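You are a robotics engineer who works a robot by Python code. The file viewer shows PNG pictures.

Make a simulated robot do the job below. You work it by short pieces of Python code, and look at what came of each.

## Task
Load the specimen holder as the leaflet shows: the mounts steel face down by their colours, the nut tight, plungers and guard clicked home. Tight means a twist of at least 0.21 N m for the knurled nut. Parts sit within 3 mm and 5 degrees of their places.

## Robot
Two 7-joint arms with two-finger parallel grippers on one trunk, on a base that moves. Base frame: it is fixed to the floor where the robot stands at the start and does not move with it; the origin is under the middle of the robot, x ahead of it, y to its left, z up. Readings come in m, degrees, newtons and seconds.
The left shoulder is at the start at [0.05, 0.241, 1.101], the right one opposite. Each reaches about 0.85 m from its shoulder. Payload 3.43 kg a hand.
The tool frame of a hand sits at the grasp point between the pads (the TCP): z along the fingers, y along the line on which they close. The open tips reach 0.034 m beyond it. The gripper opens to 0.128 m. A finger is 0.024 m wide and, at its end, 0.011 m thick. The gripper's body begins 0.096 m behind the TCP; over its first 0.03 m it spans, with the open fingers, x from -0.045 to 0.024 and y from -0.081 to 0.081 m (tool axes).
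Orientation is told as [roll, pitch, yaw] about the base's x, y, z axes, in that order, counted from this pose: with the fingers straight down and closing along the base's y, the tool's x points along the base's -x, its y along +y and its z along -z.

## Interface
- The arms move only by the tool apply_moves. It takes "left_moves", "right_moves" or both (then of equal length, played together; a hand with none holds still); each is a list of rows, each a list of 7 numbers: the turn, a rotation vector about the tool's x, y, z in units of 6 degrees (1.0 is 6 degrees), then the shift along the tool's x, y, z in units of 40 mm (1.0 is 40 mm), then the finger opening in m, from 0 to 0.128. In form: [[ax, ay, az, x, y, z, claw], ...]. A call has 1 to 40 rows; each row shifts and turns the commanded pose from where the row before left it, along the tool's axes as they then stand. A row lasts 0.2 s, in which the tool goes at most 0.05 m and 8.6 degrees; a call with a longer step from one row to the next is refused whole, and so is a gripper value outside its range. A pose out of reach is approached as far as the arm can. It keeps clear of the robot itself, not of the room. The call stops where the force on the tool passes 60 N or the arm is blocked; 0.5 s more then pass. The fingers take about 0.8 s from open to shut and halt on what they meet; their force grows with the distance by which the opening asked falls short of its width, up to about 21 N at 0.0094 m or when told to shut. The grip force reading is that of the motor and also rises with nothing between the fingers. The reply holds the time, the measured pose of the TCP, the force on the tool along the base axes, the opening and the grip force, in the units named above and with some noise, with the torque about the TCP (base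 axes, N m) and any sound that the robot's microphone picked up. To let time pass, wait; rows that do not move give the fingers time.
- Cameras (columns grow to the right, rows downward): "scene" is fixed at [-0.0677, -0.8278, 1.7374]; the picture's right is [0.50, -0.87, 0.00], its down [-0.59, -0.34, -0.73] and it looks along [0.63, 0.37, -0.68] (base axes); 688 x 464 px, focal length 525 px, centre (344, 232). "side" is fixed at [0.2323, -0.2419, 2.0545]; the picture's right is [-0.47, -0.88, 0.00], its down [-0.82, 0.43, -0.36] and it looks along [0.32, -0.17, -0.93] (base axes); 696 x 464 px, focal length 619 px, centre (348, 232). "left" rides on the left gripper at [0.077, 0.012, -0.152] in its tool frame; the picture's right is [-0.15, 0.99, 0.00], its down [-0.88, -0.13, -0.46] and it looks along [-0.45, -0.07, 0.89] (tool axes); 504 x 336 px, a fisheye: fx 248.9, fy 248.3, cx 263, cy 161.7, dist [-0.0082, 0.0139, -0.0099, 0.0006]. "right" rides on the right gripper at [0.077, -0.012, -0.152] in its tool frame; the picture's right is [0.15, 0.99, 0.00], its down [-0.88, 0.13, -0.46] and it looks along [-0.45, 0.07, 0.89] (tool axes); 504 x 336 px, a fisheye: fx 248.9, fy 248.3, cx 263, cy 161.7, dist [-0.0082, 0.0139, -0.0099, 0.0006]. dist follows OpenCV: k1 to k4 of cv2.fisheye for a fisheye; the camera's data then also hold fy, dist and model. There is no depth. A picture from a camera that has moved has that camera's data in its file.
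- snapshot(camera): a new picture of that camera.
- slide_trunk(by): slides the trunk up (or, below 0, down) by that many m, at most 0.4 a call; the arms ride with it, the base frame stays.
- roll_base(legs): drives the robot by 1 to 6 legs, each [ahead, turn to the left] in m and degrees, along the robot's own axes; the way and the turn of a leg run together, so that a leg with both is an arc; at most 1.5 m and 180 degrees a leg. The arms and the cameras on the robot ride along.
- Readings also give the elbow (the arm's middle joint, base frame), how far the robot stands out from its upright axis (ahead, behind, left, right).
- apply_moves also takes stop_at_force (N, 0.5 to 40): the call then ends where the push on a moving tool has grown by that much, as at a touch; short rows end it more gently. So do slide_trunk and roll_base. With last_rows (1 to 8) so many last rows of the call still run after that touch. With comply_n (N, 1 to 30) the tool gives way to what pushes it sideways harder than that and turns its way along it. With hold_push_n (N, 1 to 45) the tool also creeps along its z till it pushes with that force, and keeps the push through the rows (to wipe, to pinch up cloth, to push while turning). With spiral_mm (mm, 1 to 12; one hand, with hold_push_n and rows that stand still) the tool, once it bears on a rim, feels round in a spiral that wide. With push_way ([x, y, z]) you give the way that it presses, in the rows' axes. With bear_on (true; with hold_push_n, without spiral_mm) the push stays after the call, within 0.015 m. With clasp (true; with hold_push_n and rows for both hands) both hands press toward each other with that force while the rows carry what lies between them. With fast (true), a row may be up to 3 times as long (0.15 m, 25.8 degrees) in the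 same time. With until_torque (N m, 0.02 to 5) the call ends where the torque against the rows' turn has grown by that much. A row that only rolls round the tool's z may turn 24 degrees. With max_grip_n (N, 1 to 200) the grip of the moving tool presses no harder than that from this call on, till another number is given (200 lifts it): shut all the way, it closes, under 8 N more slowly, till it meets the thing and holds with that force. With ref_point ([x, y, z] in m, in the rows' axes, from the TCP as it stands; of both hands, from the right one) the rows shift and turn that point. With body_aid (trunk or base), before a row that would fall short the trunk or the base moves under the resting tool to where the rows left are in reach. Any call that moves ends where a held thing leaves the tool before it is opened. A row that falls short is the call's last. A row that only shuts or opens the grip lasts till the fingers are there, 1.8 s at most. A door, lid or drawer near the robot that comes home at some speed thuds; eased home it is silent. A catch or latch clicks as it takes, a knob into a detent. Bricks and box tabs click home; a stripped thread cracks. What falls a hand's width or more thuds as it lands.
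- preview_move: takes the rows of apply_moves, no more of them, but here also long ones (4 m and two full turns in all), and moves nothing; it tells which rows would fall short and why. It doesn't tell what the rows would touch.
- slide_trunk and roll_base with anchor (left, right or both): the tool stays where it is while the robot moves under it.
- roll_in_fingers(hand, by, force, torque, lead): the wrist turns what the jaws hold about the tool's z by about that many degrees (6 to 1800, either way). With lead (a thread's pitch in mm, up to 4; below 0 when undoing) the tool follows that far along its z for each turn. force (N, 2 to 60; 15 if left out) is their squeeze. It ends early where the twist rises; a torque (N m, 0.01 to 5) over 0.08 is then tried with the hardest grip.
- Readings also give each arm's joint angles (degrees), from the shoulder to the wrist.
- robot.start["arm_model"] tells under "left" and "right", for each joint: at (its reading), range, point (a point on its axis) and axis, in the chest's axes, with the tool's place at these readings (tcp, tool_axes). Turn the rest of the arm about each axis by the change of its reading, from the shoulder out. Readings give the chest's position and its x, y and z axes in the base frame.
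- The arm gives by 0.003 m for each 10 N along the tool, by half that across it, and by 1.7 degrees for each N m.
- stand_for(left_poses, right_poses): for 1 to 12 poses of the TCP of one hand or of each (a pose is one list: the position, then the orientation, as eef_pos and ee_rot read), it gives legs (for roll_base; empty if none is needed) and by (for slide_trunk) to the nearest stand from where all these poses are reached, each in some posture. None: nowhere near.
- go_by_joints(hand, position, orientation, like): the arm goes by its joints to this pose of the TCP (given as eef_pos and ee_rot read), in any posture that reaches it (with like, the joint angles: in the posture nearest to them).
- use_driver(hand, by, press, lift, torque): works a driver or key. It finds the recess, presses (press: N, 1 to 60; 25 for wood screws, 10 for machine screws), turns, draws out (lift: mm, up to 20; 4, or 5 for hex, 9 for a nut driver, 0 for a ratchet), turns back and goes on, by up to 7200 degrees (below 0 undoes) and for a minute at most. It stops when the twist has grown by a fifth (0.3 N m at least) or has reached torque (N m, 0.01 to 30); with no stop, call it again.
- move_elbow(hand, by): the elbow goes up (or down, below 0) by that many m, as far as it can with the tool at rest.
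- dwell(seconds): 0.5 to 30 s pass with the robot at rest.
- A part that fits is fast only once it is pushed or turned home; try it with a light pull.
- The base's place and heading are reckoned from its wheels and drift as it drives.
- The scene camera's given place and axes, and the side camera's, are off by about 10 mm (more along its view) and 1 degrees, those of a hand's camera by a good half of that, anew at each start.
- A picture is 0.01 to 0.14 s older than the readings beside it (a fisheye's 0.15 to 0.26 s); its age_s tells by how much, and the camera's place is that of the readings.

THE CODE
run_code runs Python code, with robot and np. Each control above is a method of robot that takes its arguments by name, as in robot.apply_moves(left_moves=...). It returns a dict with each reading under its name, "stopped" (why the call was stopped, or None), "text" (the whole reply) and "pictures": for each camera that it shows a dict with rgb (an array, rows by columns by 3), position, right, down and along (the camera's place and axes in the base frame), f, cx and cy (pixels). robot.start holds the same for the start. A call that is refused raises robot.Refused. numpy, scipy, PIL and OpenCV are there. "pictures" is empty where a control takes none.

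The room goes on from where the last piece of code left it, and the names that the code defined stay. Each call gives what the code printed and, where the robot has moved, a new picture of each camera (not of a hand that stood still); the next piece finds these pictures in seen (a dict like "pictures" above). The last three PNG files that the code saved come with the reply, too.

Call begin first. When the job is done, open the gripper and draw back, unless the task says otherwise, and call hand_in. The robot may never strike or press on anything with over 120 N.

Request:
begin()

```text
The code runs in /workdir/runs/start0.
clock: 0.0
left_eef_pos: [0.3724, -0.0103, 1.2188]
left_ee_rot: [0.0, 0.0, 0.2]
left_contact_force: [-0.8, 0.3, 0.0]
left_moment: [0.02, 0.04, -0.01]
left_grip_width: 0.1281
left_gripper_force: 0.2
left_joint angles: [133.5, 2.9, -82.8, 62.8, -52.2, 115.2, -108.3]
left_elbow: [0.2734, 0.2377, 1.3152]
right_eef_pos: [0.3406, -0.2792, 1.2572]
right_ee_rot: [0.0, 0.1, -0.1]
right_contact_force: [-0.2, 1.2, -1.1]
right_moment: [-0.05, 0.01, 0.01]
right_grip_width: 0.1278
right_gripper_force: 0.0
right_joint angles: [-9.7, 144.5, 45.2, 80.9, -34.9, 114.3, -148.2]
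right_elbow: [0.109, -0.409, 1.3569]
trunk travel left (down, up): [-0.272, 0.129]
robot x, y, heading: [0.0003, -0.0002, 0.2]
stands out: [0.418, 0.28, 0.302, 0.484]
chest position: [-0.0014, -0.0001, 1.1016]
chest axes: [[1.0, 0.0, 0.0], [0.0, 1.0, 0.0], [0.0, 0.0, 1.0]]
at 0 s; pictures: scene, right, left, side
```

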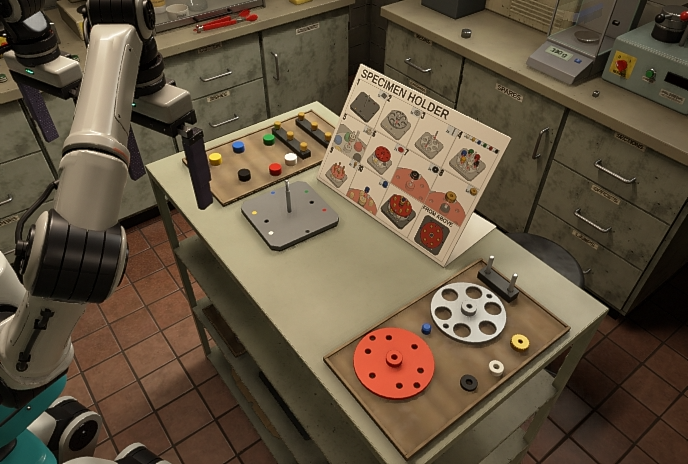

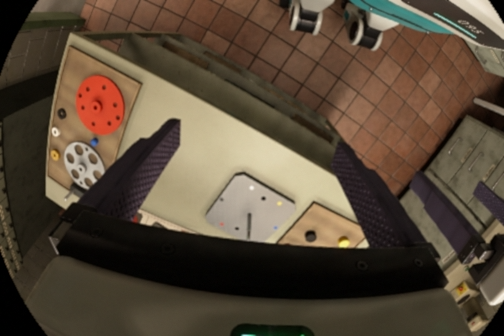

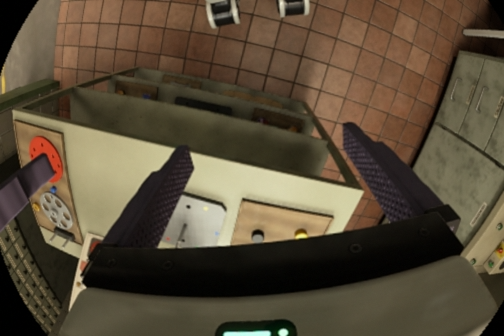

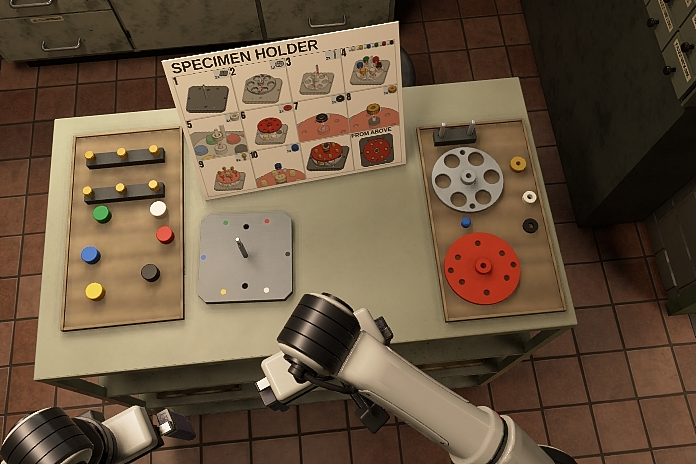

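```python
import numpy as np, cv2, json
from PIL import Image
st=robot.start
print(st.keys())
for k,v in st['pictures'].items():
    print(k,{a:(b if a!='rgb' else b.shape) for a,b in v.items()})
print(st['arm_model'])
def crop(p,box,s,name):
    im=Image.fromarray(p['rgb'] if isinstance(p,dict) else p).crop(box)
    im=im.resize((int(im.width*s),int(im.height*s)),Image.LANCZOS)
    im.save(name)
crop(st['pictures']['side'],(155,15,415,205),5,'a.png')
crop(st['pictures']['scene'],(310,55,520,275),5,'b.png')
```

```text
dict_keys(['stopped', 'text', 'clock', 'left_eef_pos', 'left_ee_rot', 'left_contact_force', 'left_moment', 'left_grip_width', 'left_gripper_force', 'left_joint angles', 'left_elbow', 'right_eef_pos', 'right_ee_rot', 'right_contact_force', 'right_moment', 'right_grip_width', 'right_gripper_force', 'right_joint angles', 'right_elbow', 'trunk travel left (down, up)', 'robot x, y, heading', 'stands out', 'chest position', 'chest axes', 'pictures', 'arm_model'])
scene {'position': array([-0.0677, -0.8278,  1.7374]), 'right': array([ 0.5014, -0.8652,  0.    ]), 'down': array([-0.5892, -0.3415, -0.7323]), 'along': array([ 0.6336,  0.3672, -0.681 ]), 'f': 524.6, 'cx': 344.0, 'cy': 232.0, 'age_s': 0.135, 'rgb': (464, 688, 3)}
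right {'position': array([ 0.2623, -0.2904,  1.4095]), 'right': array([-1.451e-01,  9.895e-01, -3.000e-04]), 'down': array([0.8812, 0.1293, 0.4548]), 'along': array([ 0.45  ,  0.0657, -0.8907]), 'f': 248.9, 'cx': 263.0, 'cy': 161.7, 'fy': 248.3, 'dist': array([-0.0082,  0.0139, -0.0099,  0.0006]), 'model': 'fisheye', 'age_s': 0.257, 'rgb': (336, 504, 3)}
left {'position': array([ 2.9500e-01, -5.0000e-04,  1.3711e+00]), 'right': array([ 0.1445,  0.9895, -0.0016]), 'down': array([ 0.881 , -0.1279,  0.4555]), 'along': array([ 0.4505, -0.0673, -0.8902]), 'f': 248.9, 'cx': 263.0, 'cy': 161.7, 'fy': 248.3, 'dist': array([-0.0082,  0.0139, -0.0099,  0.0006]), 'model': 'fisheye', 'age_s': 0.229, 'rgb': (336, 504, 3)}
side {'position': array([ 0.2323, -0.2419,  2.0545]), 'right': array([-0.4664, -0.8846,  0.    ]), 'down': array([-0.8243,  0.4346, -0.3628]), 'along': array([ 0.3209, -0.1692, -0.9319]), 'f': 619.0, 'cx': 348.0, 'cy': 232.0, 'age_s': 0.131, 'rgb': (464, 696, 3)}
{'left': {'at': [133.5, 2.86, -82.76, 62.83, -52.21, 115.16, -108.32], 'range': [[-66.0, 170.0], [-23.0, 147.0], [-147.0, 147.0], [2.0, 144.0], [-164.0, 164.0], [-115.0, 115.0], [-172.0, 172.0]], 'point': [[0.05, 0.1768, 0.0], [0.05, 0.2412, 0.0], [0.1174, 0.2458, 0.0639], [0.2736, 0.2368, 0.2156], [0.3143, 0.1643, 0.2676], [0.3726, -0.0109, 0.3544], [0.3726, -0.0109, 0.2994]], 'axis': [[0.0, -1.0, 0.0], [-0.6884, 0.0, 0.7253], [-0.7244, -0.0499, -0.6875], [0.6875, -0.1259, -0.7152], [-0.2855, 0.8587, -0.4256], [0.949, 0.3154, -0.0002], [0.0001, 0.0005, 1.0]], 'slides': [False, False, False, False, False, False, False], 'tcp': [0.3725, -0.011, 0.1184], 'tool_axes': [[-1.0, -0.0012, 0.0001], [-0.0012, 1.0, -0.0005], [-0.0001, -0.0005, -1.0]]}, 'right': {'at': [-9.7, 144.54, 45.23, 80.87, -34.93, 114.26, -148.21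], 'range': [[-66.0, 170.0], [-23.0, 147.0], [-147.0, 147.0], [2.0, 144.0], [-164.0, 164.0], [-115.0, 115.0], [-172.0, 172.0]], 'point': [[0.05, -0.1767, 0.0], [0.05, -0.2411, 0.0], [0.0628, -0.2951, 0.0747], [0.1078, -0.4094, 0.2546], [0.1826, -0.3768, 0.309], [0.3408, -0.2791, 0.3929], [0.3408, -0.2791, 0.3379]], 'axis': [[0.0, -1.0, 0.0], [-0.9857, 0.0, 0.1685], [0.1372, -0.5802, 0.8028], [-0.6309, 0.5737, 0.5224], [0.7757, 0.4788, 0.411], [-0.5254, 0.8508, 0.0005], [-0.0001, 0.0005, -1.0]], 'slides': [False, False, False, False, False, False, False], 'tcp': [0.3408, -0.279, 0.1569], 'tool_axes': [[-1.0, 0.0015, 0.0001], [0.0015, 1.0, 0.0005], [-0.0001, 0.0005, -1.0]]}}
at 0 s; pictures: a.png, b.png
```

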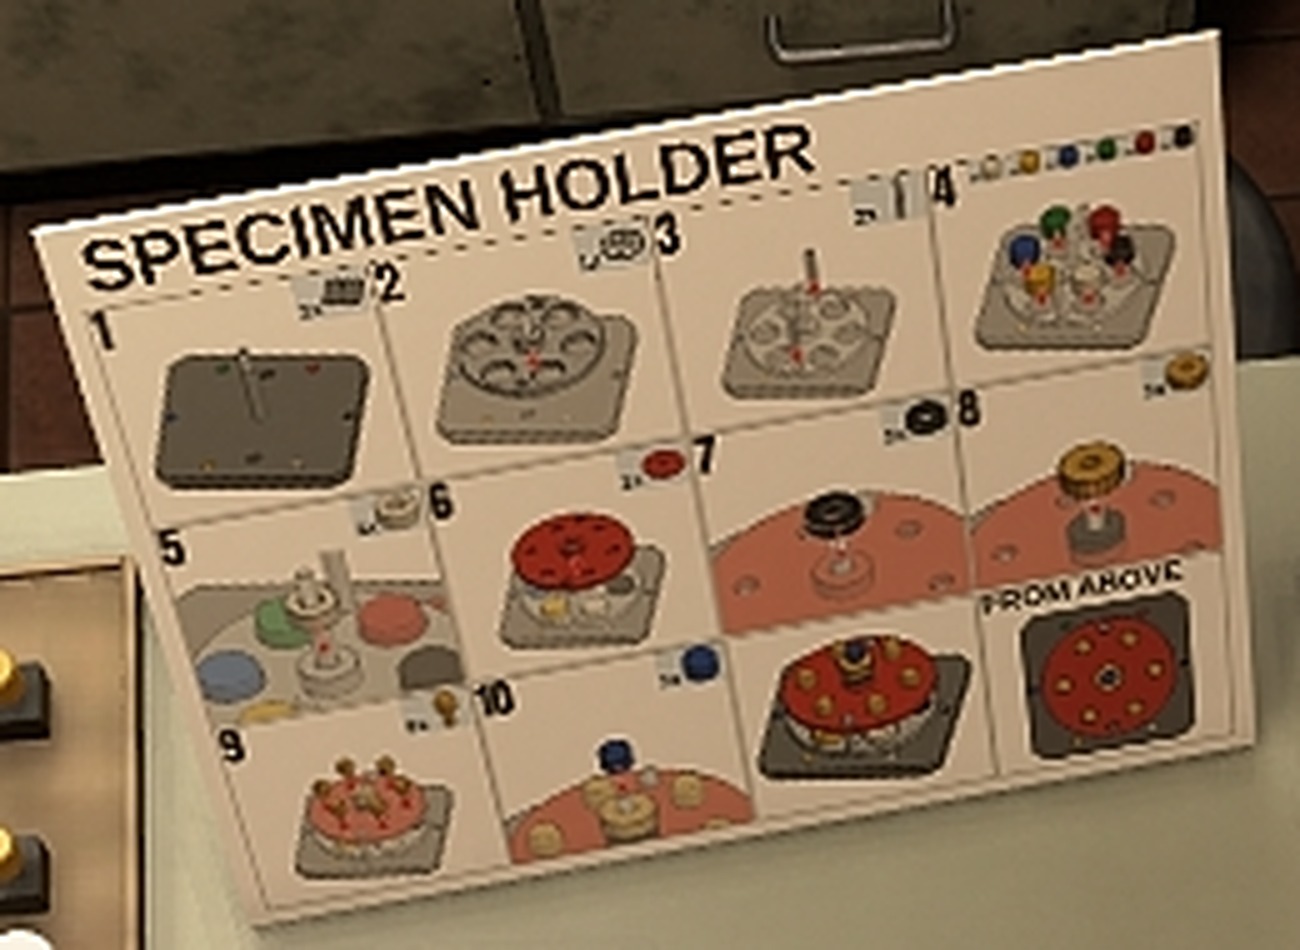

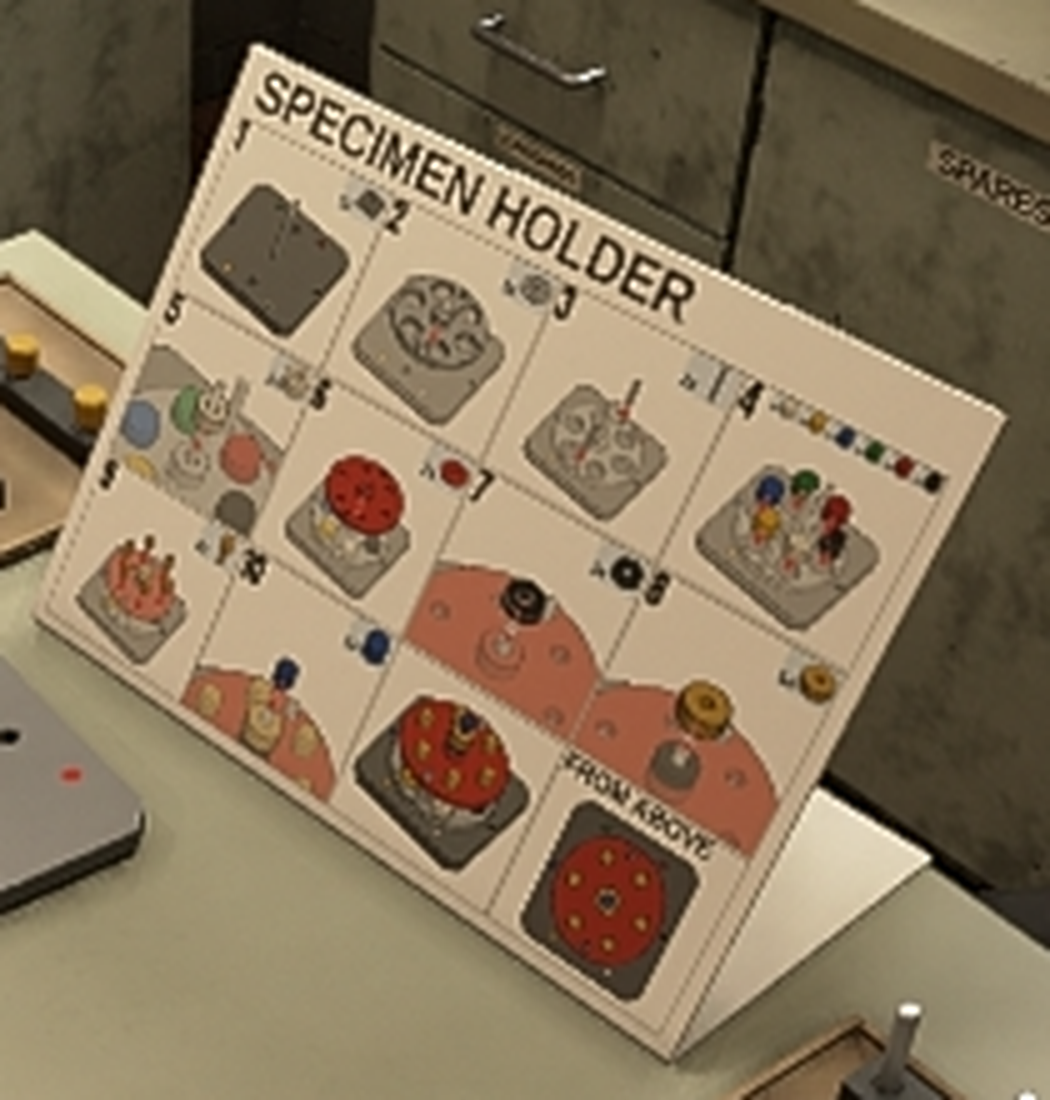

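```python
crop(st['pictures']['side'],(50,115,310,340),5,'a.png')
crop(st['pictures']['side'],(405,105,585,335),5,'b.png')
crop(st['pictures']['scene'],(170,95,350,260),6,'c.png')
```

```text
at 0 s; pictures: a.png, b.png, c.png
```

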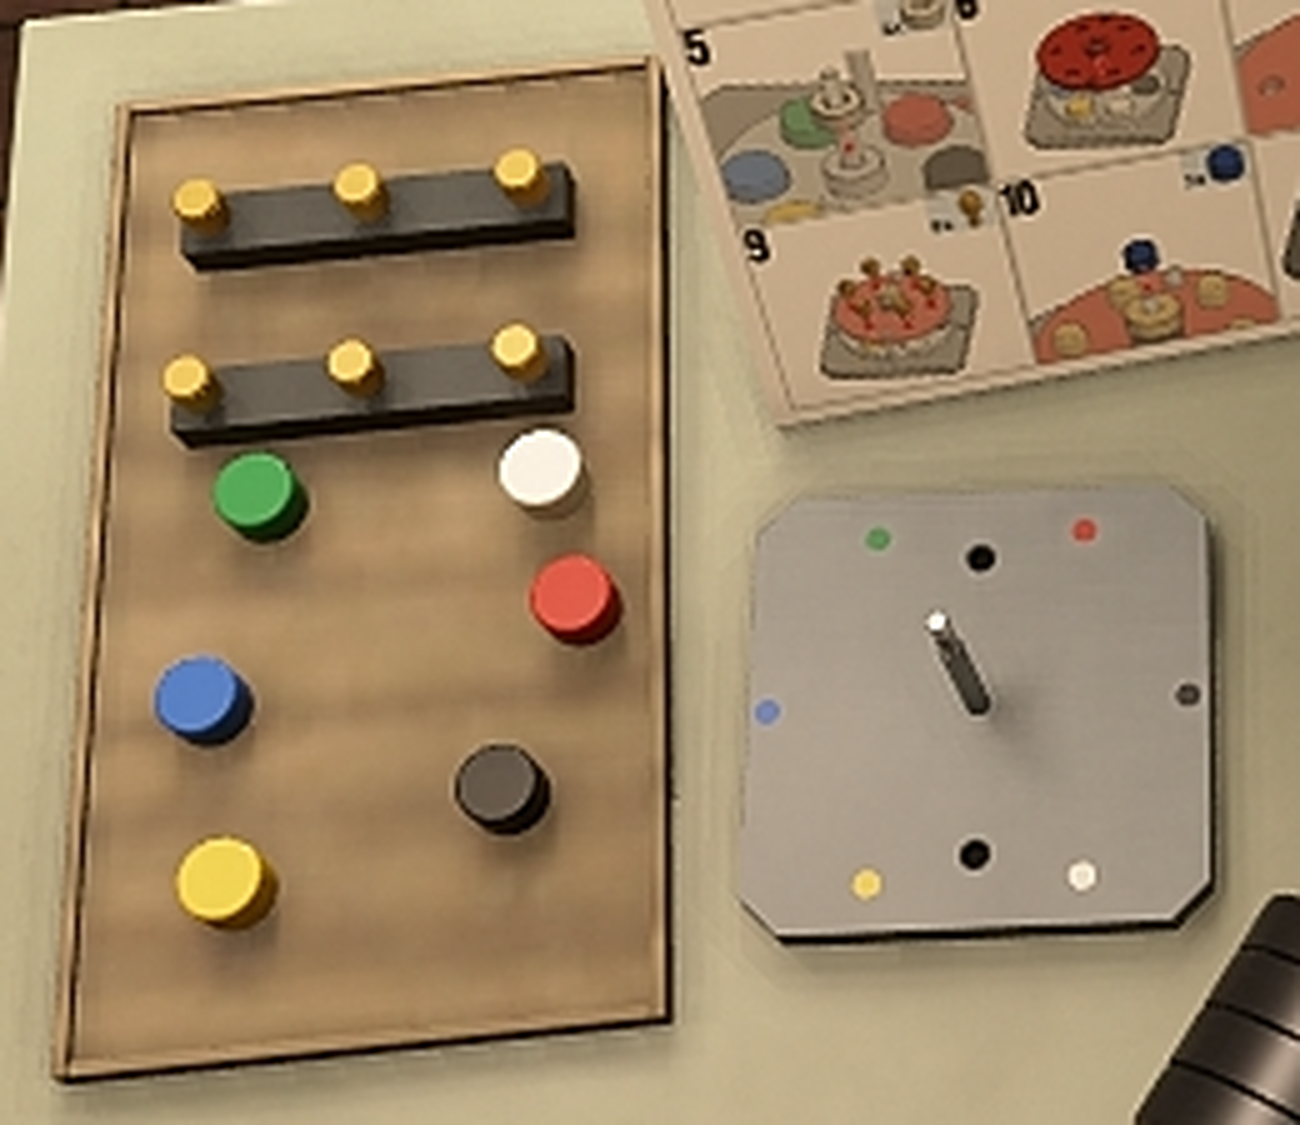

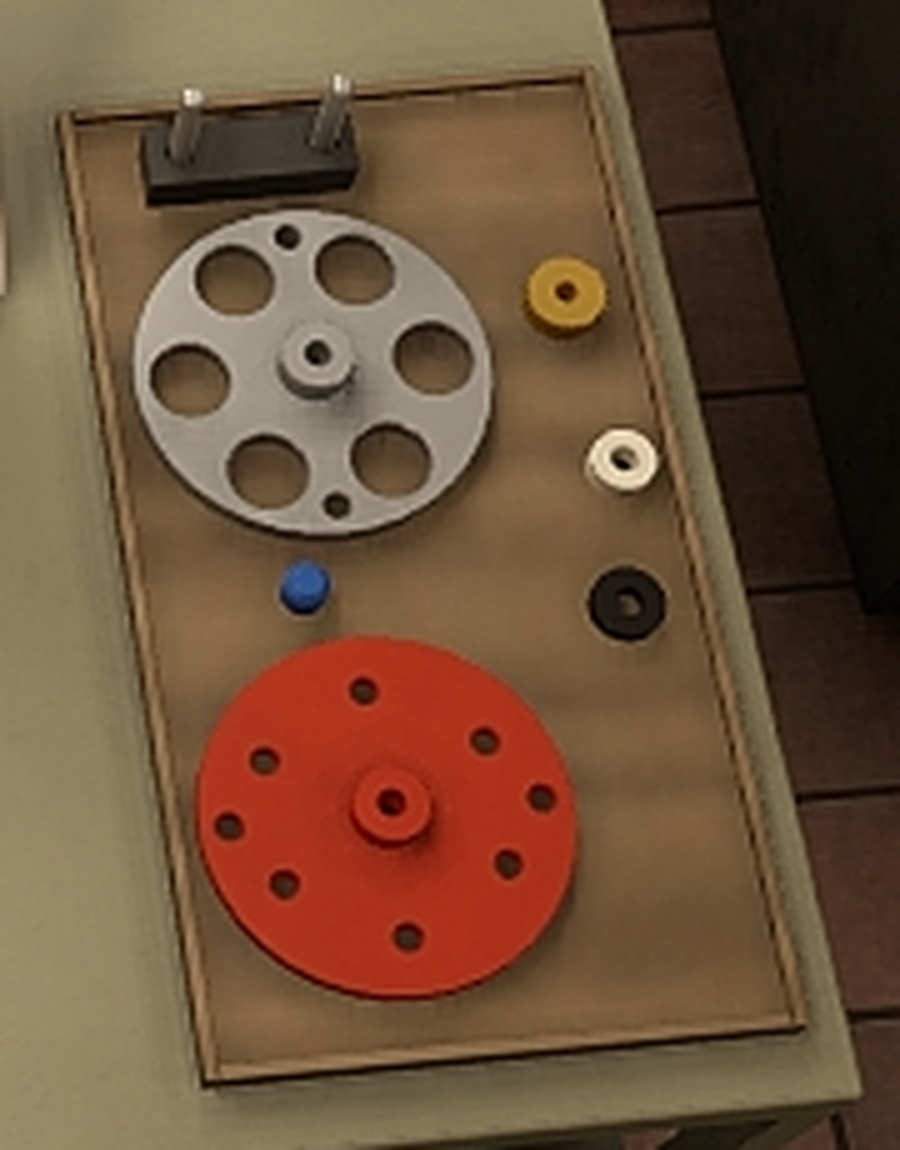

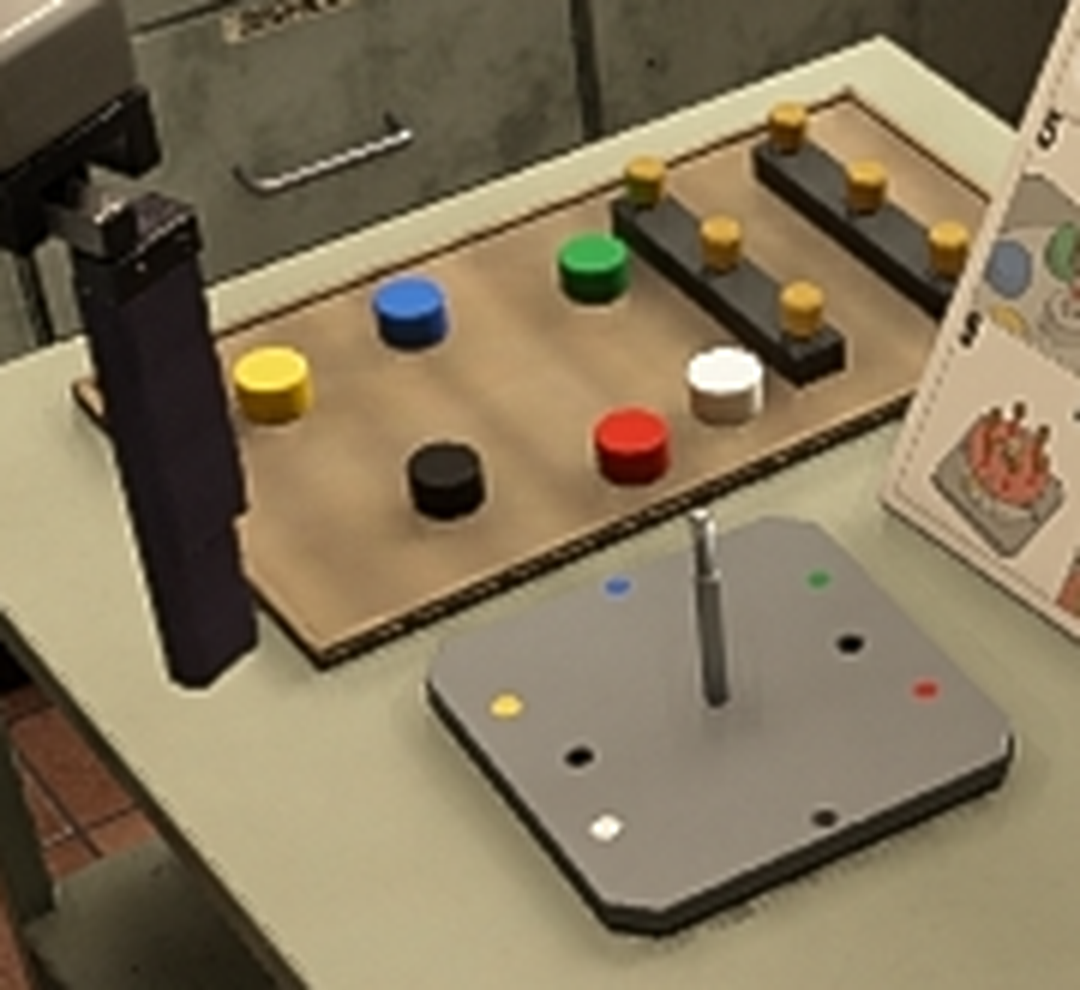

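```python
crop(st['pictures']['scene'],(320,245,580,464),5,'a.png')
```

```text
at 0 s; pictures: a.png
```

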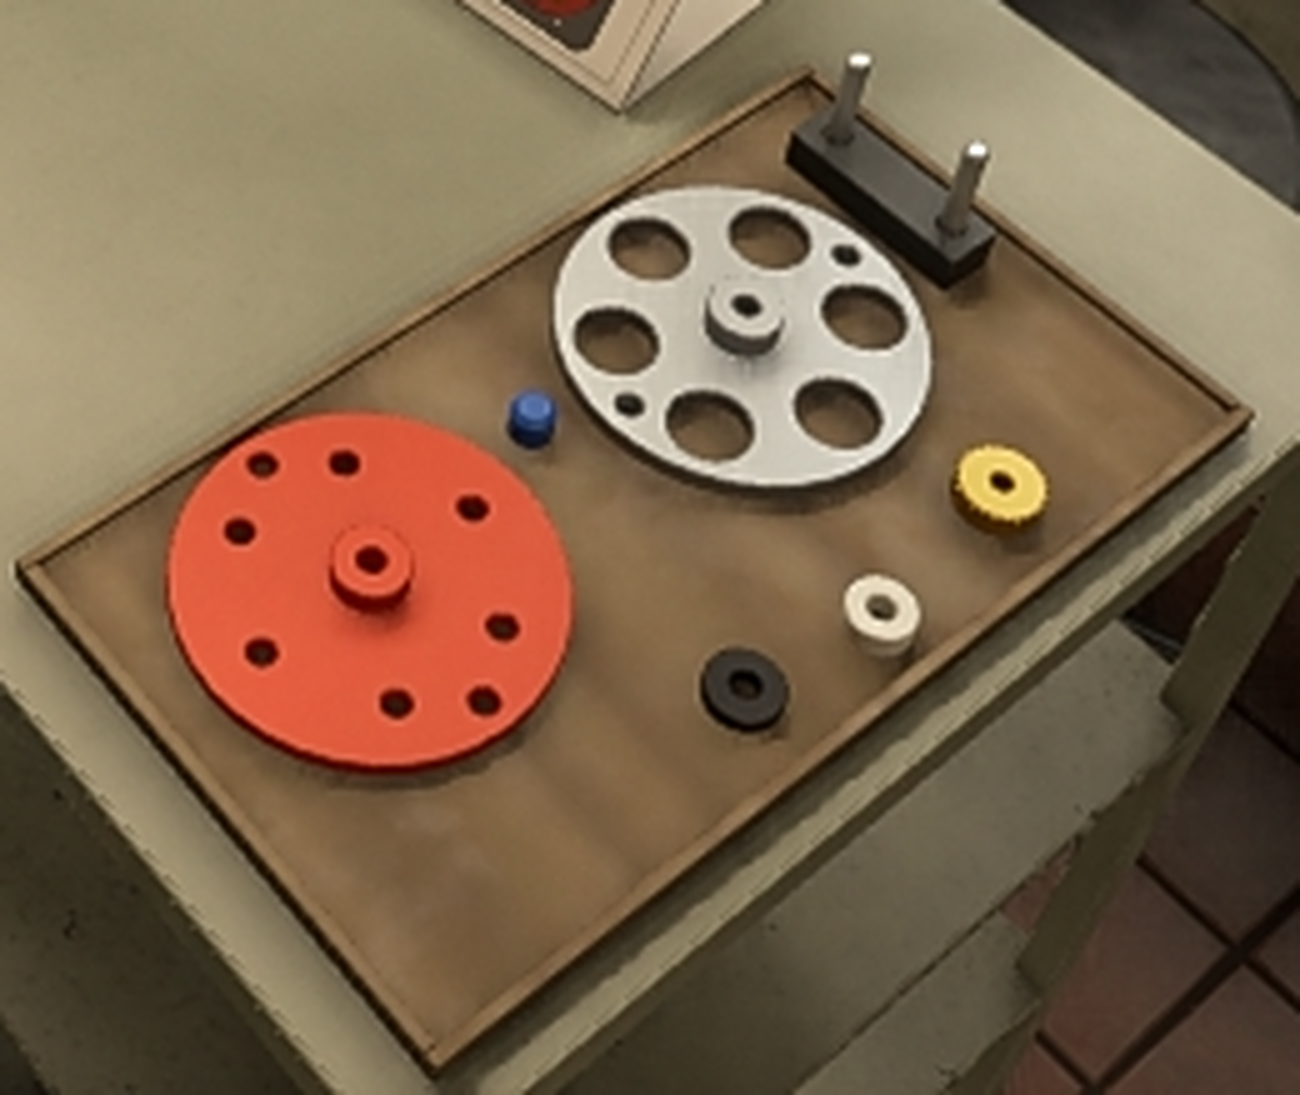

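```python
from scipy.spatial.transform import Rotation as Rot
from scipy.optimize import least_squares
def ray(p,u,v):
    x=(u-p['cx'])/p['f']; y=(v-p['cy'])/p.get('fy',p['f'])
    if p.get('model')=='fisheye':
        td=np.hypot(x,y); k=p['dist']; t=td
        for i in range(20):
            t=td/(1+k[0]*t**2+k[1]*t**4+k[2]*t**6+k[3]*t**8)
        s=np.sin(t)/max(td,1e-9)
        d=x*s*p['right']+y*s*p['down']+np.cos(t)*p['along']
    else:
        d=x*p['right']+y*p['down']+p['along']
    return np.array(p['position']),d/np.linalg.norm(d)
def proj(p,X):
    X=np.asarray(X,float); d=X-p['position']
    x=d@p['right'];y=d@p['down'];z=d@p['along']
    if p.get('model')=='fisheye':
        r=np.hypot(x,y); t=np.arctan2(r,z); k=p['dist']
        td=t*(1+k[0]*t**2+k[1]*t**4+k[2]*t**6+k[3]*t**8)
        s=td/np.maximum(r,1e-12)
        return np.stack([p['cx']+p['f']*x*s,p['cy']+p['fy']*y*s],-1)
    return np.stack([p['cx']+p['f']*x/z,p['cy']+p['f']*y/z],-1)
def tri(rays):
    A=np.zeros((3,3));b=np.zeros(3)
    for o,d in rays:
        M=np.eye(3)-np.outer(d,d);A+=M;b+=M@o
    X=np.linalg.solve(A,b)
    return X,[np.linalg.norm(np.cross(X-o,d)) for o,d in rays]
def onz(p,u,v,z):
    o,d=ray(p,u,v); return o+d*(z-o[2])/d[2]
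S0=st['pictures']['side'];C0=st['pictures']['scene']
sa=lambda X,Y:(50+X/5,115+Y/5)
sb=lambda X,Y:(405+X/5,105+Y/5)
cc=lambda X,Y:(170+X/6,95+Y/6)
ca=lambda X,Y:(320+X/5,245+Y/5)
F={'dg':(sa(878,539),cc(819,579)),'dr':(sa(1085,530),cc(925,690)),'db':(sa(767,712),cc(617,586)),'dk':(sa(1188,694),cc(824,818)),
'dy':(sa(867,884),cc(506,706)),'dw':(sa(1082,876),cc(606,828)),'h1':(sa(981,557),cc(850,643)),'h2':(sa(974,854),cc(579,756)),
'studtop':(sa(937,621),cc(701,514)),
'mg':(sa(255,492),cc(593,254)),'mw':(sa(540,467),cc(725,369)),'mr':(sa(572,595),cc(632,430)),'mb':(sa(197,696),cc(409,298)),'mk':(sa(497,785),cc(445,466)),'my':(sa(221,878),cc(272,369)),
'p1':(sa(196,200),cc(787,116)),'p2':(sa(356,185),cc(866,174)),'p3':(sa(517,170),cc(948,236)),'p4':(sa(186,377),cc(645,170)),'p5':(sa(350,361),cc(720,230)),'p6':(sa(515,345),cc(801,296)),
'pin1':(sb(193,97),ca(859,62)),'pin2':(sb(341,82),ca(977,150)),'chub':(sb(317,352),ca(745,305)),'ch1':(sb(287,236),ca(846,254)),'ch2':(sb(337,504),ca(629,404)),
'nut':(sb(566,291),ca(1002,482)),'spacer':(sb(623,458),ca(881,607)),'washer':(sb(628,603),ca(745,685)),'guard':(sb(305,581),ca(533,408)),'rhub':(sb(392,802),ca(371,559)),'rh1':(sb(229,826),ca(262,464)),'rh2':(sb(541,797),ca(484,701)),
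'cartFR':(sb(860,1097),None),'leafBR':((405.5,163.5),(444.2,266.6)),'leafBL':((206.5,200),(317,178.5)),'leafTL':((161.7,61),(360.5,63.7)),'leafTR':((398.8,21.3),(511,137.8))}
P0={}
for k,(a,b) in F.items():
    if b is None: continue
    X,e=tri([ray(S0,*a),ray(C0,*b)]);P0[k]=X
    print(k,X.round(4),np.round(e,4))
for k,uv in {'FL':(33,380),'FR':(577,324),'BL':(54,119),'BR':(518,77)}.items(): print(k,onz(S0,*uv,P0['leafBR'][2]).round(3))
```

```text
dg [ 0.7477 -0.2455  0.941 ] [0.0046 0.0046]
dr [ 0.7136 -0.3178  0.9388] [0.0036 0.0036]
db [ 0.7009 -0.1794  0.9435] [0.0044 0.0044]
dk [ 0.6336 -0.3235  0.9381] [0.003 0.003]
dy [ 0.6208 -0.1854  0.9427] [0.0036 0.0036]
dw [ 0.587  -0.2572  0.9395] [0.0032 0.0032]
h1 [ 0.7221 -0.2774  0.9394] [0.0039 0.0039]
h2 [ 0.6135 -0.2253  0.9404] [0.0035 0.0035]
studtop [ 0.6684 -0.2509  1.0286] [0.004 0.004]
mg [ 0.8711 -0.0426  0.9596] [0.007 0.007]
mw [ 0.8302 -0.1428  0.9571] [0.0062 0.0062]
mr [ 0.7748 -0.1338  0.9567] [0.0059 0.0059]
mb [0.8005 0.0047 0.9615] [0.0063 0.0063]
mk [ 0.7171 -0.0806  0.9557] [0.0054 0.0054]
my [0.7282 0.0205 0.9622] [0.0058 0.0058]
p1 [ 0.9923 -0.0674  0.9751] [0.0074 0.0074]
p2 [ 0.9702 -0.1253  0.9734] [0.0072 0.0072]
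p3 [ 0.9471 -0.1837  0.972 ] [0.0066 0.0066]
p4 [ 0.9197 -0.0384  0.9759] [0.007 0.007]
p5 [ 0.8965 -0.0962  0.9754] [0.0064 0.0064]
p6 [ 0.874  -0.1545  0.9732] [0.0058 0.0058]
pin1 [ 0.7179 -0.7142  0.9815] [0.0016 0.0016]
pin2 [ 0.6957 -0.7696  0.9813] [0.0009 0.0009]
chub [ 0.6104 -0.7133  0.9431] [0.0003 0.0003]
ch1 [ 0.6665 -0.7368  0.9293] [0.001 0.001]
ch2 [ 0.5539 -0.6903  0.9302] [0.0002 0.0002]
nut [ 0.5908 -0.823   0.9295] [0.0002 0.0002]
spacer [ 0.5173 -0.8015  0.9293] [0.0007 0.0007]
washer [ 0.4653 -0.7702  0.9259] [0.0003 0.0003]
guard [ 0.5308 -0.6603  0.9342] [0.0004 0.0004]
rhub [ 0.4363 -0.6387  0.9414] [0.0001 0.0001]
rh1 [ 0.4594 -0.5828  0.9308] [0.0004 0.0004]
rh2 [ 0.4134 -0.6947  0.9277] [0.0006 0.0006]
leafBR [ 0.7041 -0.6252  0.9191] [0.0027 0.0027]
leafBL [ 0.8156 -0.2318  0.9304] [0.005 0.005]
leafTL [ 0.9599 -0.2703  1.1849] [0.007 0.007]
leafTR [ 0.8488 -0.6694  1.1741] [0.0034 0.0034]
FL [0.635 0.187 0.919]
FR [ 0.262 -0.739  0.919]
BL [ 1.141 -0.017  0.919]
BR [ 0.771 -0.945  0.919]
at 0 s; pictures: none, as the robot has not moved
```

```python
L0=st['pictures']['left'];R0=st['pictures']['right']
crop(L0,(0,0,504,240),2.6,'a.png');crop(R0,(0,0,504,260),2.6,'b.png');crop(C0,(0,230,260,464),4,'c.png')
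for z in (0.05,0.1,0.15):
    print(z,[onz(L0,*uv,z).round(3) for uv in [(222,27),(293,16)]],[onz(R0,*uv,z).round(3) for uv in [(305,35),(368,48)]])
def pz(k,dz=0.03,yaw=-22): 
    return [float(P0[k][0]),float(P0[k][1]),float(P0[k][2]+dz),0,0,yaw]
for l,r in [(['studtop','mg','my'],['studtop','rhub','chub']),(['studtop','mg','p1','p3'],['studtop','rhub','chub','nut','pin1']),(['studtop','p1','p3'],None),(None,['studtop','pin2','nut'])]:
    kw={}
    if l: kw['left_poses']=[pz(k) for k in l]
    if r: kw['right_poses']=[pz(k) for k in r]
    try: print(robot.stand_for(**kw))
    except Exception as e: print(e)
```

```text
0.05 [array([ 0.166, -0.196,  0.05 ]), array([0.162, 0.17 , 0.05 ])] [array([ 0.172, -0.08 ,  0.05 ]), array([0.158, 0.286, 0.05 ])]
0.1 [array([ 0.171, -0.188,  0.1  ]), array([0.167, 0.164, 0.1  ])] [array([ 0.175, -0.088,  0.1  ]), array([0.162, 0.265, 0.1  ])]
0.15 [array([ 0.176, -0.181,  0.15 ]), array([0.172, 0.157, 0.15 ])] [array([ 0.178, -0.095,  0.15 ]), array([0.165, 0.243, 0.15 ])]
{'stopped': None, 'text': 'legs: None\nby: None', 'legs': None, 'by': None, 'pictures': {}}
{'stopped': None, 'text': 'legs: None\nby: None', 'legs': None, 'by': None, 'pictures': {}}
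{'stopped': None, 'text': 'legs: [[0.0, 26.6], [0.3354, 0.0], [0.0, -116.6]]\nby: 0.1', 'legs': [[0.0, 26.6], [0.3354, 0.0], [0.0, -116.6]], 'by': 0.1, 'pictures': {}}
{'stopped': None, 'text': 'legs: [[0.0, -76.0], [0.3092, 0.0], [0.0, 106.0]]\nby: 0.1', 'legs': [[0.0, -76.0], [0.3092, 0.0], [0.0, 106.0]], 'by': 0.1, 'pictures': {}}
at 0 s; pictures: scene, side, a.png, b.png, c.png
```

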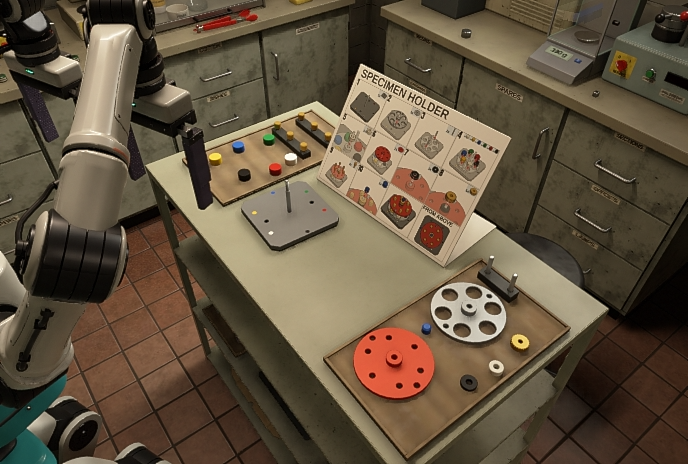

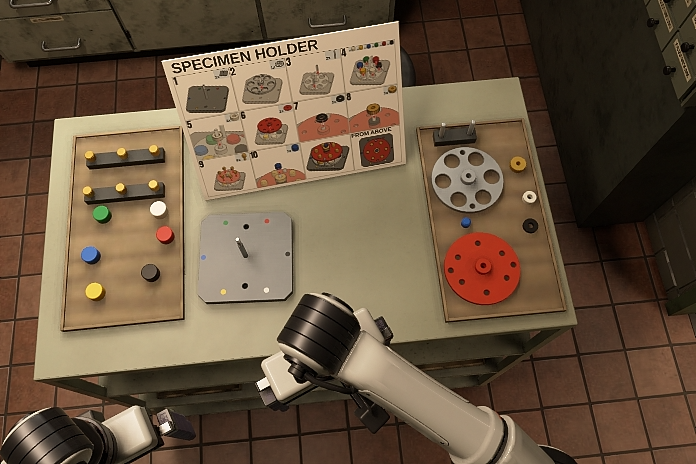

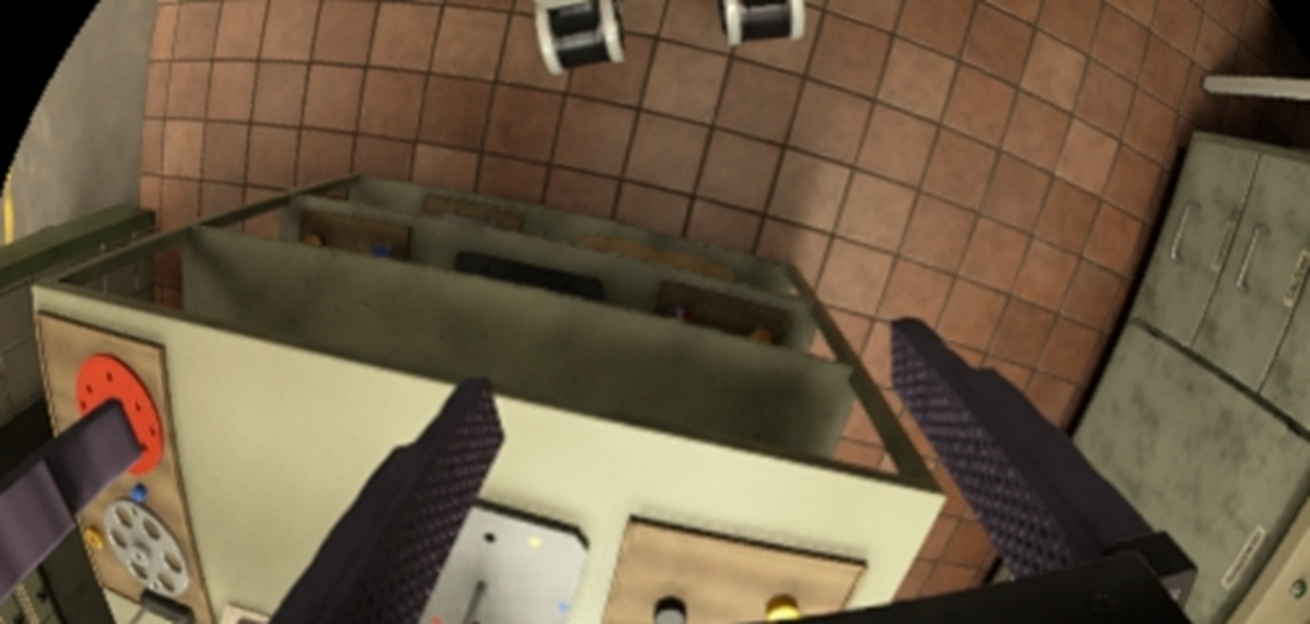

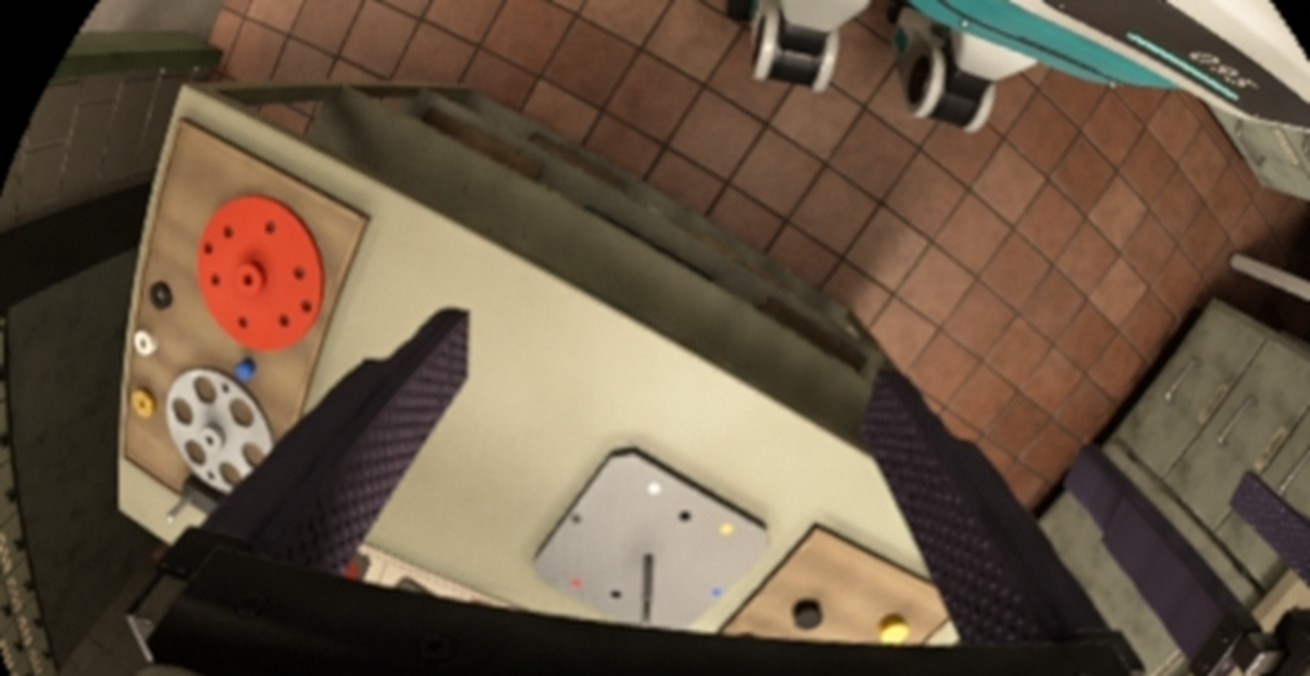

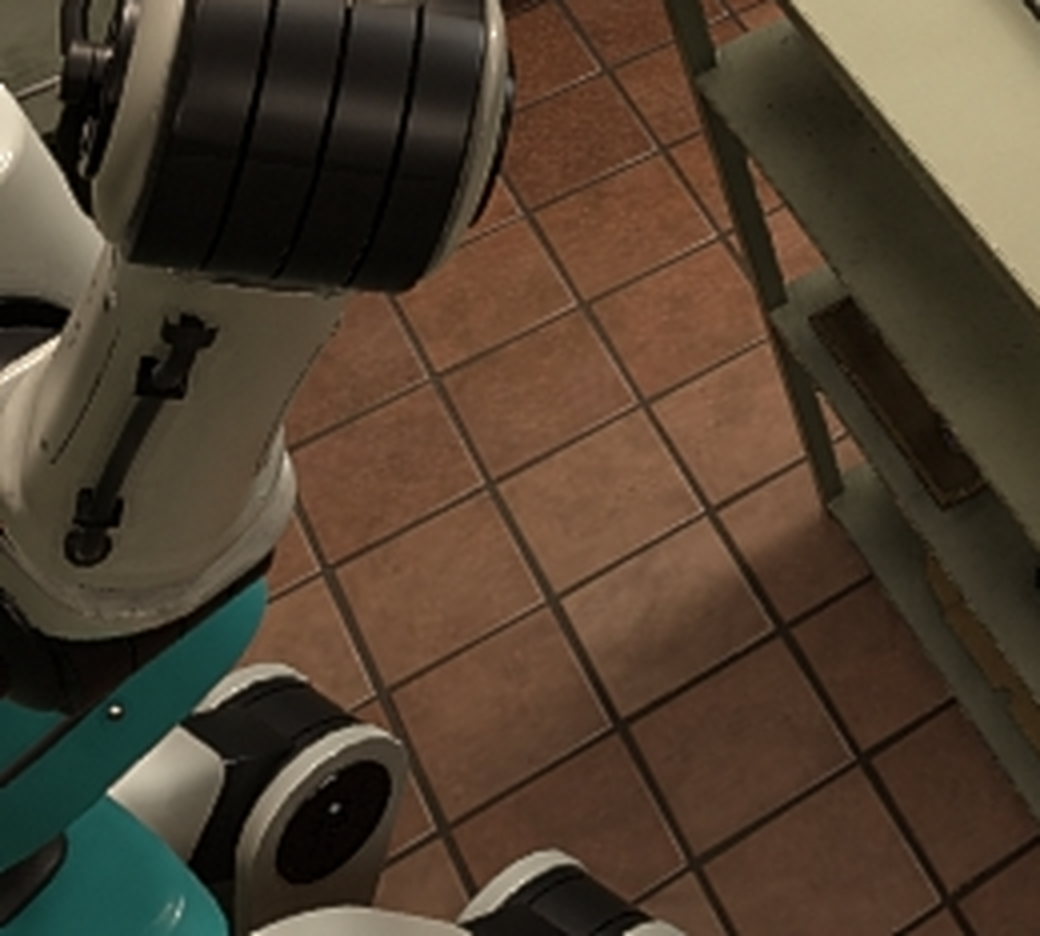

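```python
print(tri([ray(L0,222,26),ray(R0,305,33)]));print(tri([ray(L0,293,15),ray(R0,365,47)]))
print(tri([ray(L0,221,12),ray(R0,306,17),ray(C0,142,448)]))
print(tri([ray(L0,293,4),ray(R0,366,33),ray(C0,78,410)]))
U=np.array([np.cos(np.radians(-22)),np.sin(np.radians(-22)),0]);W=np.array([-U[1],U[0],0])
for k,X in P0.items(): print(k,round(X@U,3),round(X@W,3),round(X[2],3))
```

```text
(array([ 0.19359219, -0.13954373,  0.42353172]), [np.float64(0.0050686460422139645), np.float64(0.0050686460422139975)])
(array([0.18771408, 0.12776891, 0.387308  ]), [np.float64(0.004529351099649652), np.float64(0.004529351099649565)])
(array([ 0.1579406 , -0.14079298,  0.52811159]), [np.float64(0.02062885408145754), np.float64(0.02804111181959916), np.float64(0.01762430465631037)])
(array([0.15712683, 0.10091099, 0.48521018]), [np.float64(0.019841904138304337), np.float64(0.02880298746644162), np.float64(0.01665513263383616)])
dg 0.785 0.053 0.941
dr 0.781 -0.027 0.939
db 0.717 0.096 0.943
dk 0.709 -0.063 0.938
dy 0.645 0.061 0.943
dw 0.641 -0.019 0.939
h1 0.773 0.013 0.939
h2 0.653 0.021 0.94
studtop 0.714 0.018 1.029
mg 0.824 0.287 0.96
mw 0.823 0.179 0.957
mr 0.769 0.166 0.957
mb 0.74 0.304 0.961
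mk 0.695 0.194 0.956
my 0.668 0.292 0.962
p1 0.945 0.309 0.975
p2 0.946 0.247 0.973
p3 0.947 0.185 0.972
p4 0.867 0.309 0.976
p5 0.867 0.247 0.975
p6 0.868 0.184 0.973
pin1 0.933 -0.393 0.981
pin2 0.933 -0.453 0.981
chub 0.833 -0.433 0.943
ch1 0.894 -0.433 0.929
ch2 0.772 -0.432 0.93
nut 0.856 -0.542 0.93
spacer 0.78 -0.549 0.929
washer 0.72 -0.54 0.926
guard 0.74 -0.413 0.934
rhub 0.644 -0.429 0.941
rh1 0.644 -0.368 0.931
rh2 0.644 -0.489 0.928
leafBR 0.887 -0.316 0.919
leafBL 0.843 0.091 0.93
leafTL 0.991 0.109 1.185
leafTR 1.038 -0.303 1.174
at 0 s; pictures: none, as the robot has not moved
```

```python
RD=np.diag([-1.,1,-1])
def Rm(rpy): return Rot.from_euler('xyz',rpy,degrees=True).as_matrix()@RD
def rpy(R): return Rot.from_matrix(R@RD).as_euler('xyz',degrees=True)
class G: pass
g=G(); g.last=st; g.grip={'left':0.128,'right':0.128}
def upd(r):
    if 'left_eef_pos' in r: g.last=r
    return r
def pose(h,r=None):
    r=r or g.last
    return np.array(r[h+'_eef_pos'],float),Rm(r[h+'_ee_rot'])
def show(r,h):
    print(h,'t',r['clock'],'p',r[h+'_eef_pos'],'rot',r[h+'_ee_rot'],'F',r[h+'_contact_force'],'M',r[h+'_moment'],'w',r[h+'_grip_width'],'gf',r[h+'_gripper_force'],'| stop:',r['stopped'])
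def mkrows(p0,R0,p1,R1,grip,step=0.03,astep=6,n=None):
    rv=Rot.from_matrix(R0.T@R1).as_rotvec()
    if n is None: n=max(1,int(np.ceil(max(np.linalg.norm(p1-p0)/step,np.degrees(np.linalg.norm(rv))/astep))))
    rows=[];R=R0.copy();dR=Rot.from_rotvec(rv/n).as_matrix()
    for i in range(n):
        d=R.T@(p1-p0)/n
        rows.append([*(np.degrees(rv/n)/6),*(d/0.04),grip]);R=R@dR
    return [[float(x) for x in r] for r in rows]
r=upd(robot.slide_trunk(by=0.12));print(r['text'])
for h,s in (('left',1),('right',-1)):
    p,R=pose(h)
    rows=mkrows(p,R,np.array([0.08,0.55*s,1.15]),Rm([0,0,70*s]),0.128)
    print(len(rows),robot.preview_move(**{h+'_moves':rows})['text'])
```

```text
clock: 2.0
left_eef_pos: [0.3723, -0.0114, 1.338]
left_ee_rot: [0.0, 0.0, 0.2]
left_contact_force: [0.1, 0.4, 0.2]
left_moment: [0.01, 0.03, -0.01]
left_grip_width: 0.1281
left_gripper_force: 0.1
left_joint angles: [133.5, 2.9, -82.8, 62.9, -52.2, 115.1, -108.3]
left_elbow: [0.274, 0.2388, 1.4356]
right_eef_pos: [0.3418, -0.28, 1.3762]
right_ee_rot: [0.0, 0.1, -0.1]
right_contact_force: [0.5, 0.0, -0.5]
right_moment: [0.02, 0.02, 0.02]
right_grip_width: 0.1278
right_gripper_force: 0.0
right_joint angles: [-9.7, 144.6, 45.1, 80.8, -34.9, 114.3, -148.3]
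right_elbow: [0.1088, -0.4097, 1.4748]
trunk travel left (down, up): [-0.392, 0.009]
robot x, y, heading: [0.0003, -0.0002, 0.2]
stands out: [0.418, 0.28, 0.302, 0.483]
chest position: [0.0004, -0.0003, 1.2208]
chest axes: [[1.0, 0.0, -0.0002], [0.0, 1.0, 0.0], [0.0002, 0.0, 1.0]]
23 left hand would fall short: row 13, 14, 15, 16, 17, 18, 19, 20, 21, 22, 23 (row 13: joint 1, 6 at its end (1 is at the shoulder); short by 0.006 m and 1.0 degrees; another posture of the arm reaches the last pose; with body_aid the robot looks for a place from which the rows are in reach)
15 every row is in reach
at 2 s; pictures: scene, right, left, side
```

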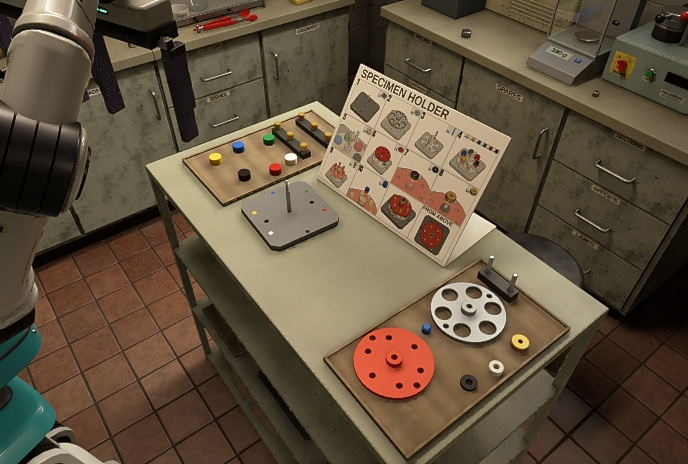

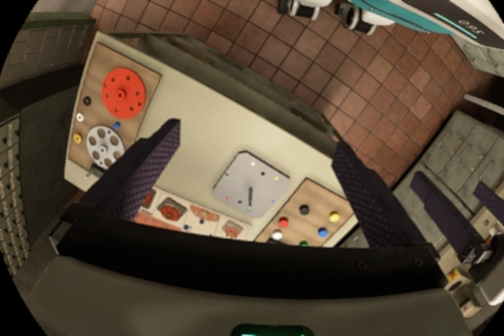

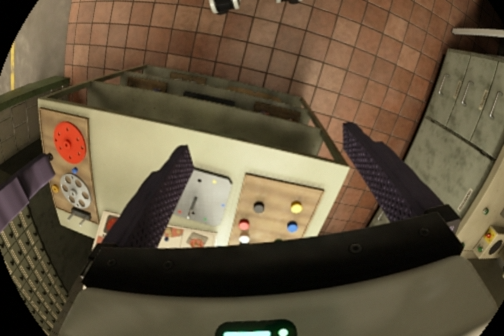

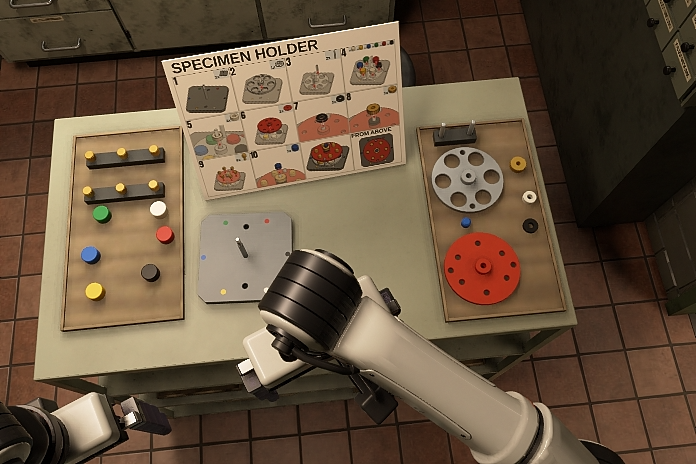

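```python
AM=st['arm_model']
def fk(h,q,pts=False):
    m=AM[h];R=np.eye(3);t=np.zeros(3);P=[]
    for i in range(7):
        a=np.array(m['axis'][i]);a=a/np.linalg.norm(a);p=np.array(m['point'][i])
        P.append(R@p+t)
        Ri=Rot.from_rotvec(a*np.radians(q[i]-m['at'][i])).as_matrix()
        t=t+R@(p-Ri@p);R=R@Ri
    out=(R@np.array(m['tcp'])+t,R@np.array(m['tool_axes']).T)
    return out+(np.array(P),) if pts else out
def ik(h,p,R,q0,wreg=0.0003):
    m=AM[h];lo,hi=np.array(m['range']).T;mid=(lo+hi)/2;half=(hi-lo)/2
    def f(q):
        pp,RR=fk(h,q)
        return np.r_[pp-p,0.2*Rot.from_matrix(RR.T@R).as_rotvec(),wreg*((q-mid)/half)**3]
    s=least_squares(f,np.clip(q0,lo+1,hi-1),bounds=(lo,hi),x_scale=50)
    return s.x,np.linalg.norm(s.fun[:6])
def chest(u,w,head=-22,z=1.2208):
    return U*u+W*w+[0,0,z],Rot.from_euler('z',head,degrees=True).as_matrix()
rng=np.random.default_rng(0)
c,Rc=chest(0.28,-0.08)
for h,k in (('left','studtop'),('left','my'),('right','studtop'),('right','chub'),('right','rhub')):
    print(h,k)
    sols=[]
    for i in range(8):
        lo,hi=np.array(AM[h]['range']).T
        X=P0[k].copy();X[2]=0.98
        q,e=ik(h,Rc.T@(X-c),Rc.T@Rm([0,0,-22]),rng.uniform(lo,hi))
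        if e<1e-3 and not any(np.abs(q-s).max()<8 for s in sols): sols.append(q);print('  ',q.round(0),'elbow',fk(h,q,True)[2][3].round(2))
```

```text
left studtop
   [  99.   29. -102.  103.  -84.   81. -107.] elbow [0.33 0.38 0.04]
left my
   [ 86.  77. -86. 115.  89. -90.  38.] elbow [ 0.14  0.54 -0.01]
   [-34. 118.  20. 115. 105. -66.  35.] elbow [0.15 0.51 0.11]
   [132. -16. 140. 115.  57.  47. 113.] elbow [0.28 0.17 0.19]
right studtop
   [ 94.  -5. -96.  74.  95. -85.  79.] elbow [ 0.36 -0.19  0.02]
   [  96.   -6.  -99.   74.  -81.   83. -102.] elbow [ 0.35 -0.19  0.03]
right chub
   [108. -18. 122.  73.  65.  71. 135.] elbow [ 0.34 -0.16  0.08]
   [ 106.  -19.  118.   73. -112.  -74.  -46.] elbow [ 0.34 -0.16  0.07]
right rhub
   [138. -16. 145. 122.  56.  42. 114.] elbow [ 0.26 -0.16  0.21]
   [ 85.  78. -85. 122.  89. -90.  43.] elbow [ 0.13 -0.54 -0.01]
at 2 s; pictures: none, as the robot has not moved
```

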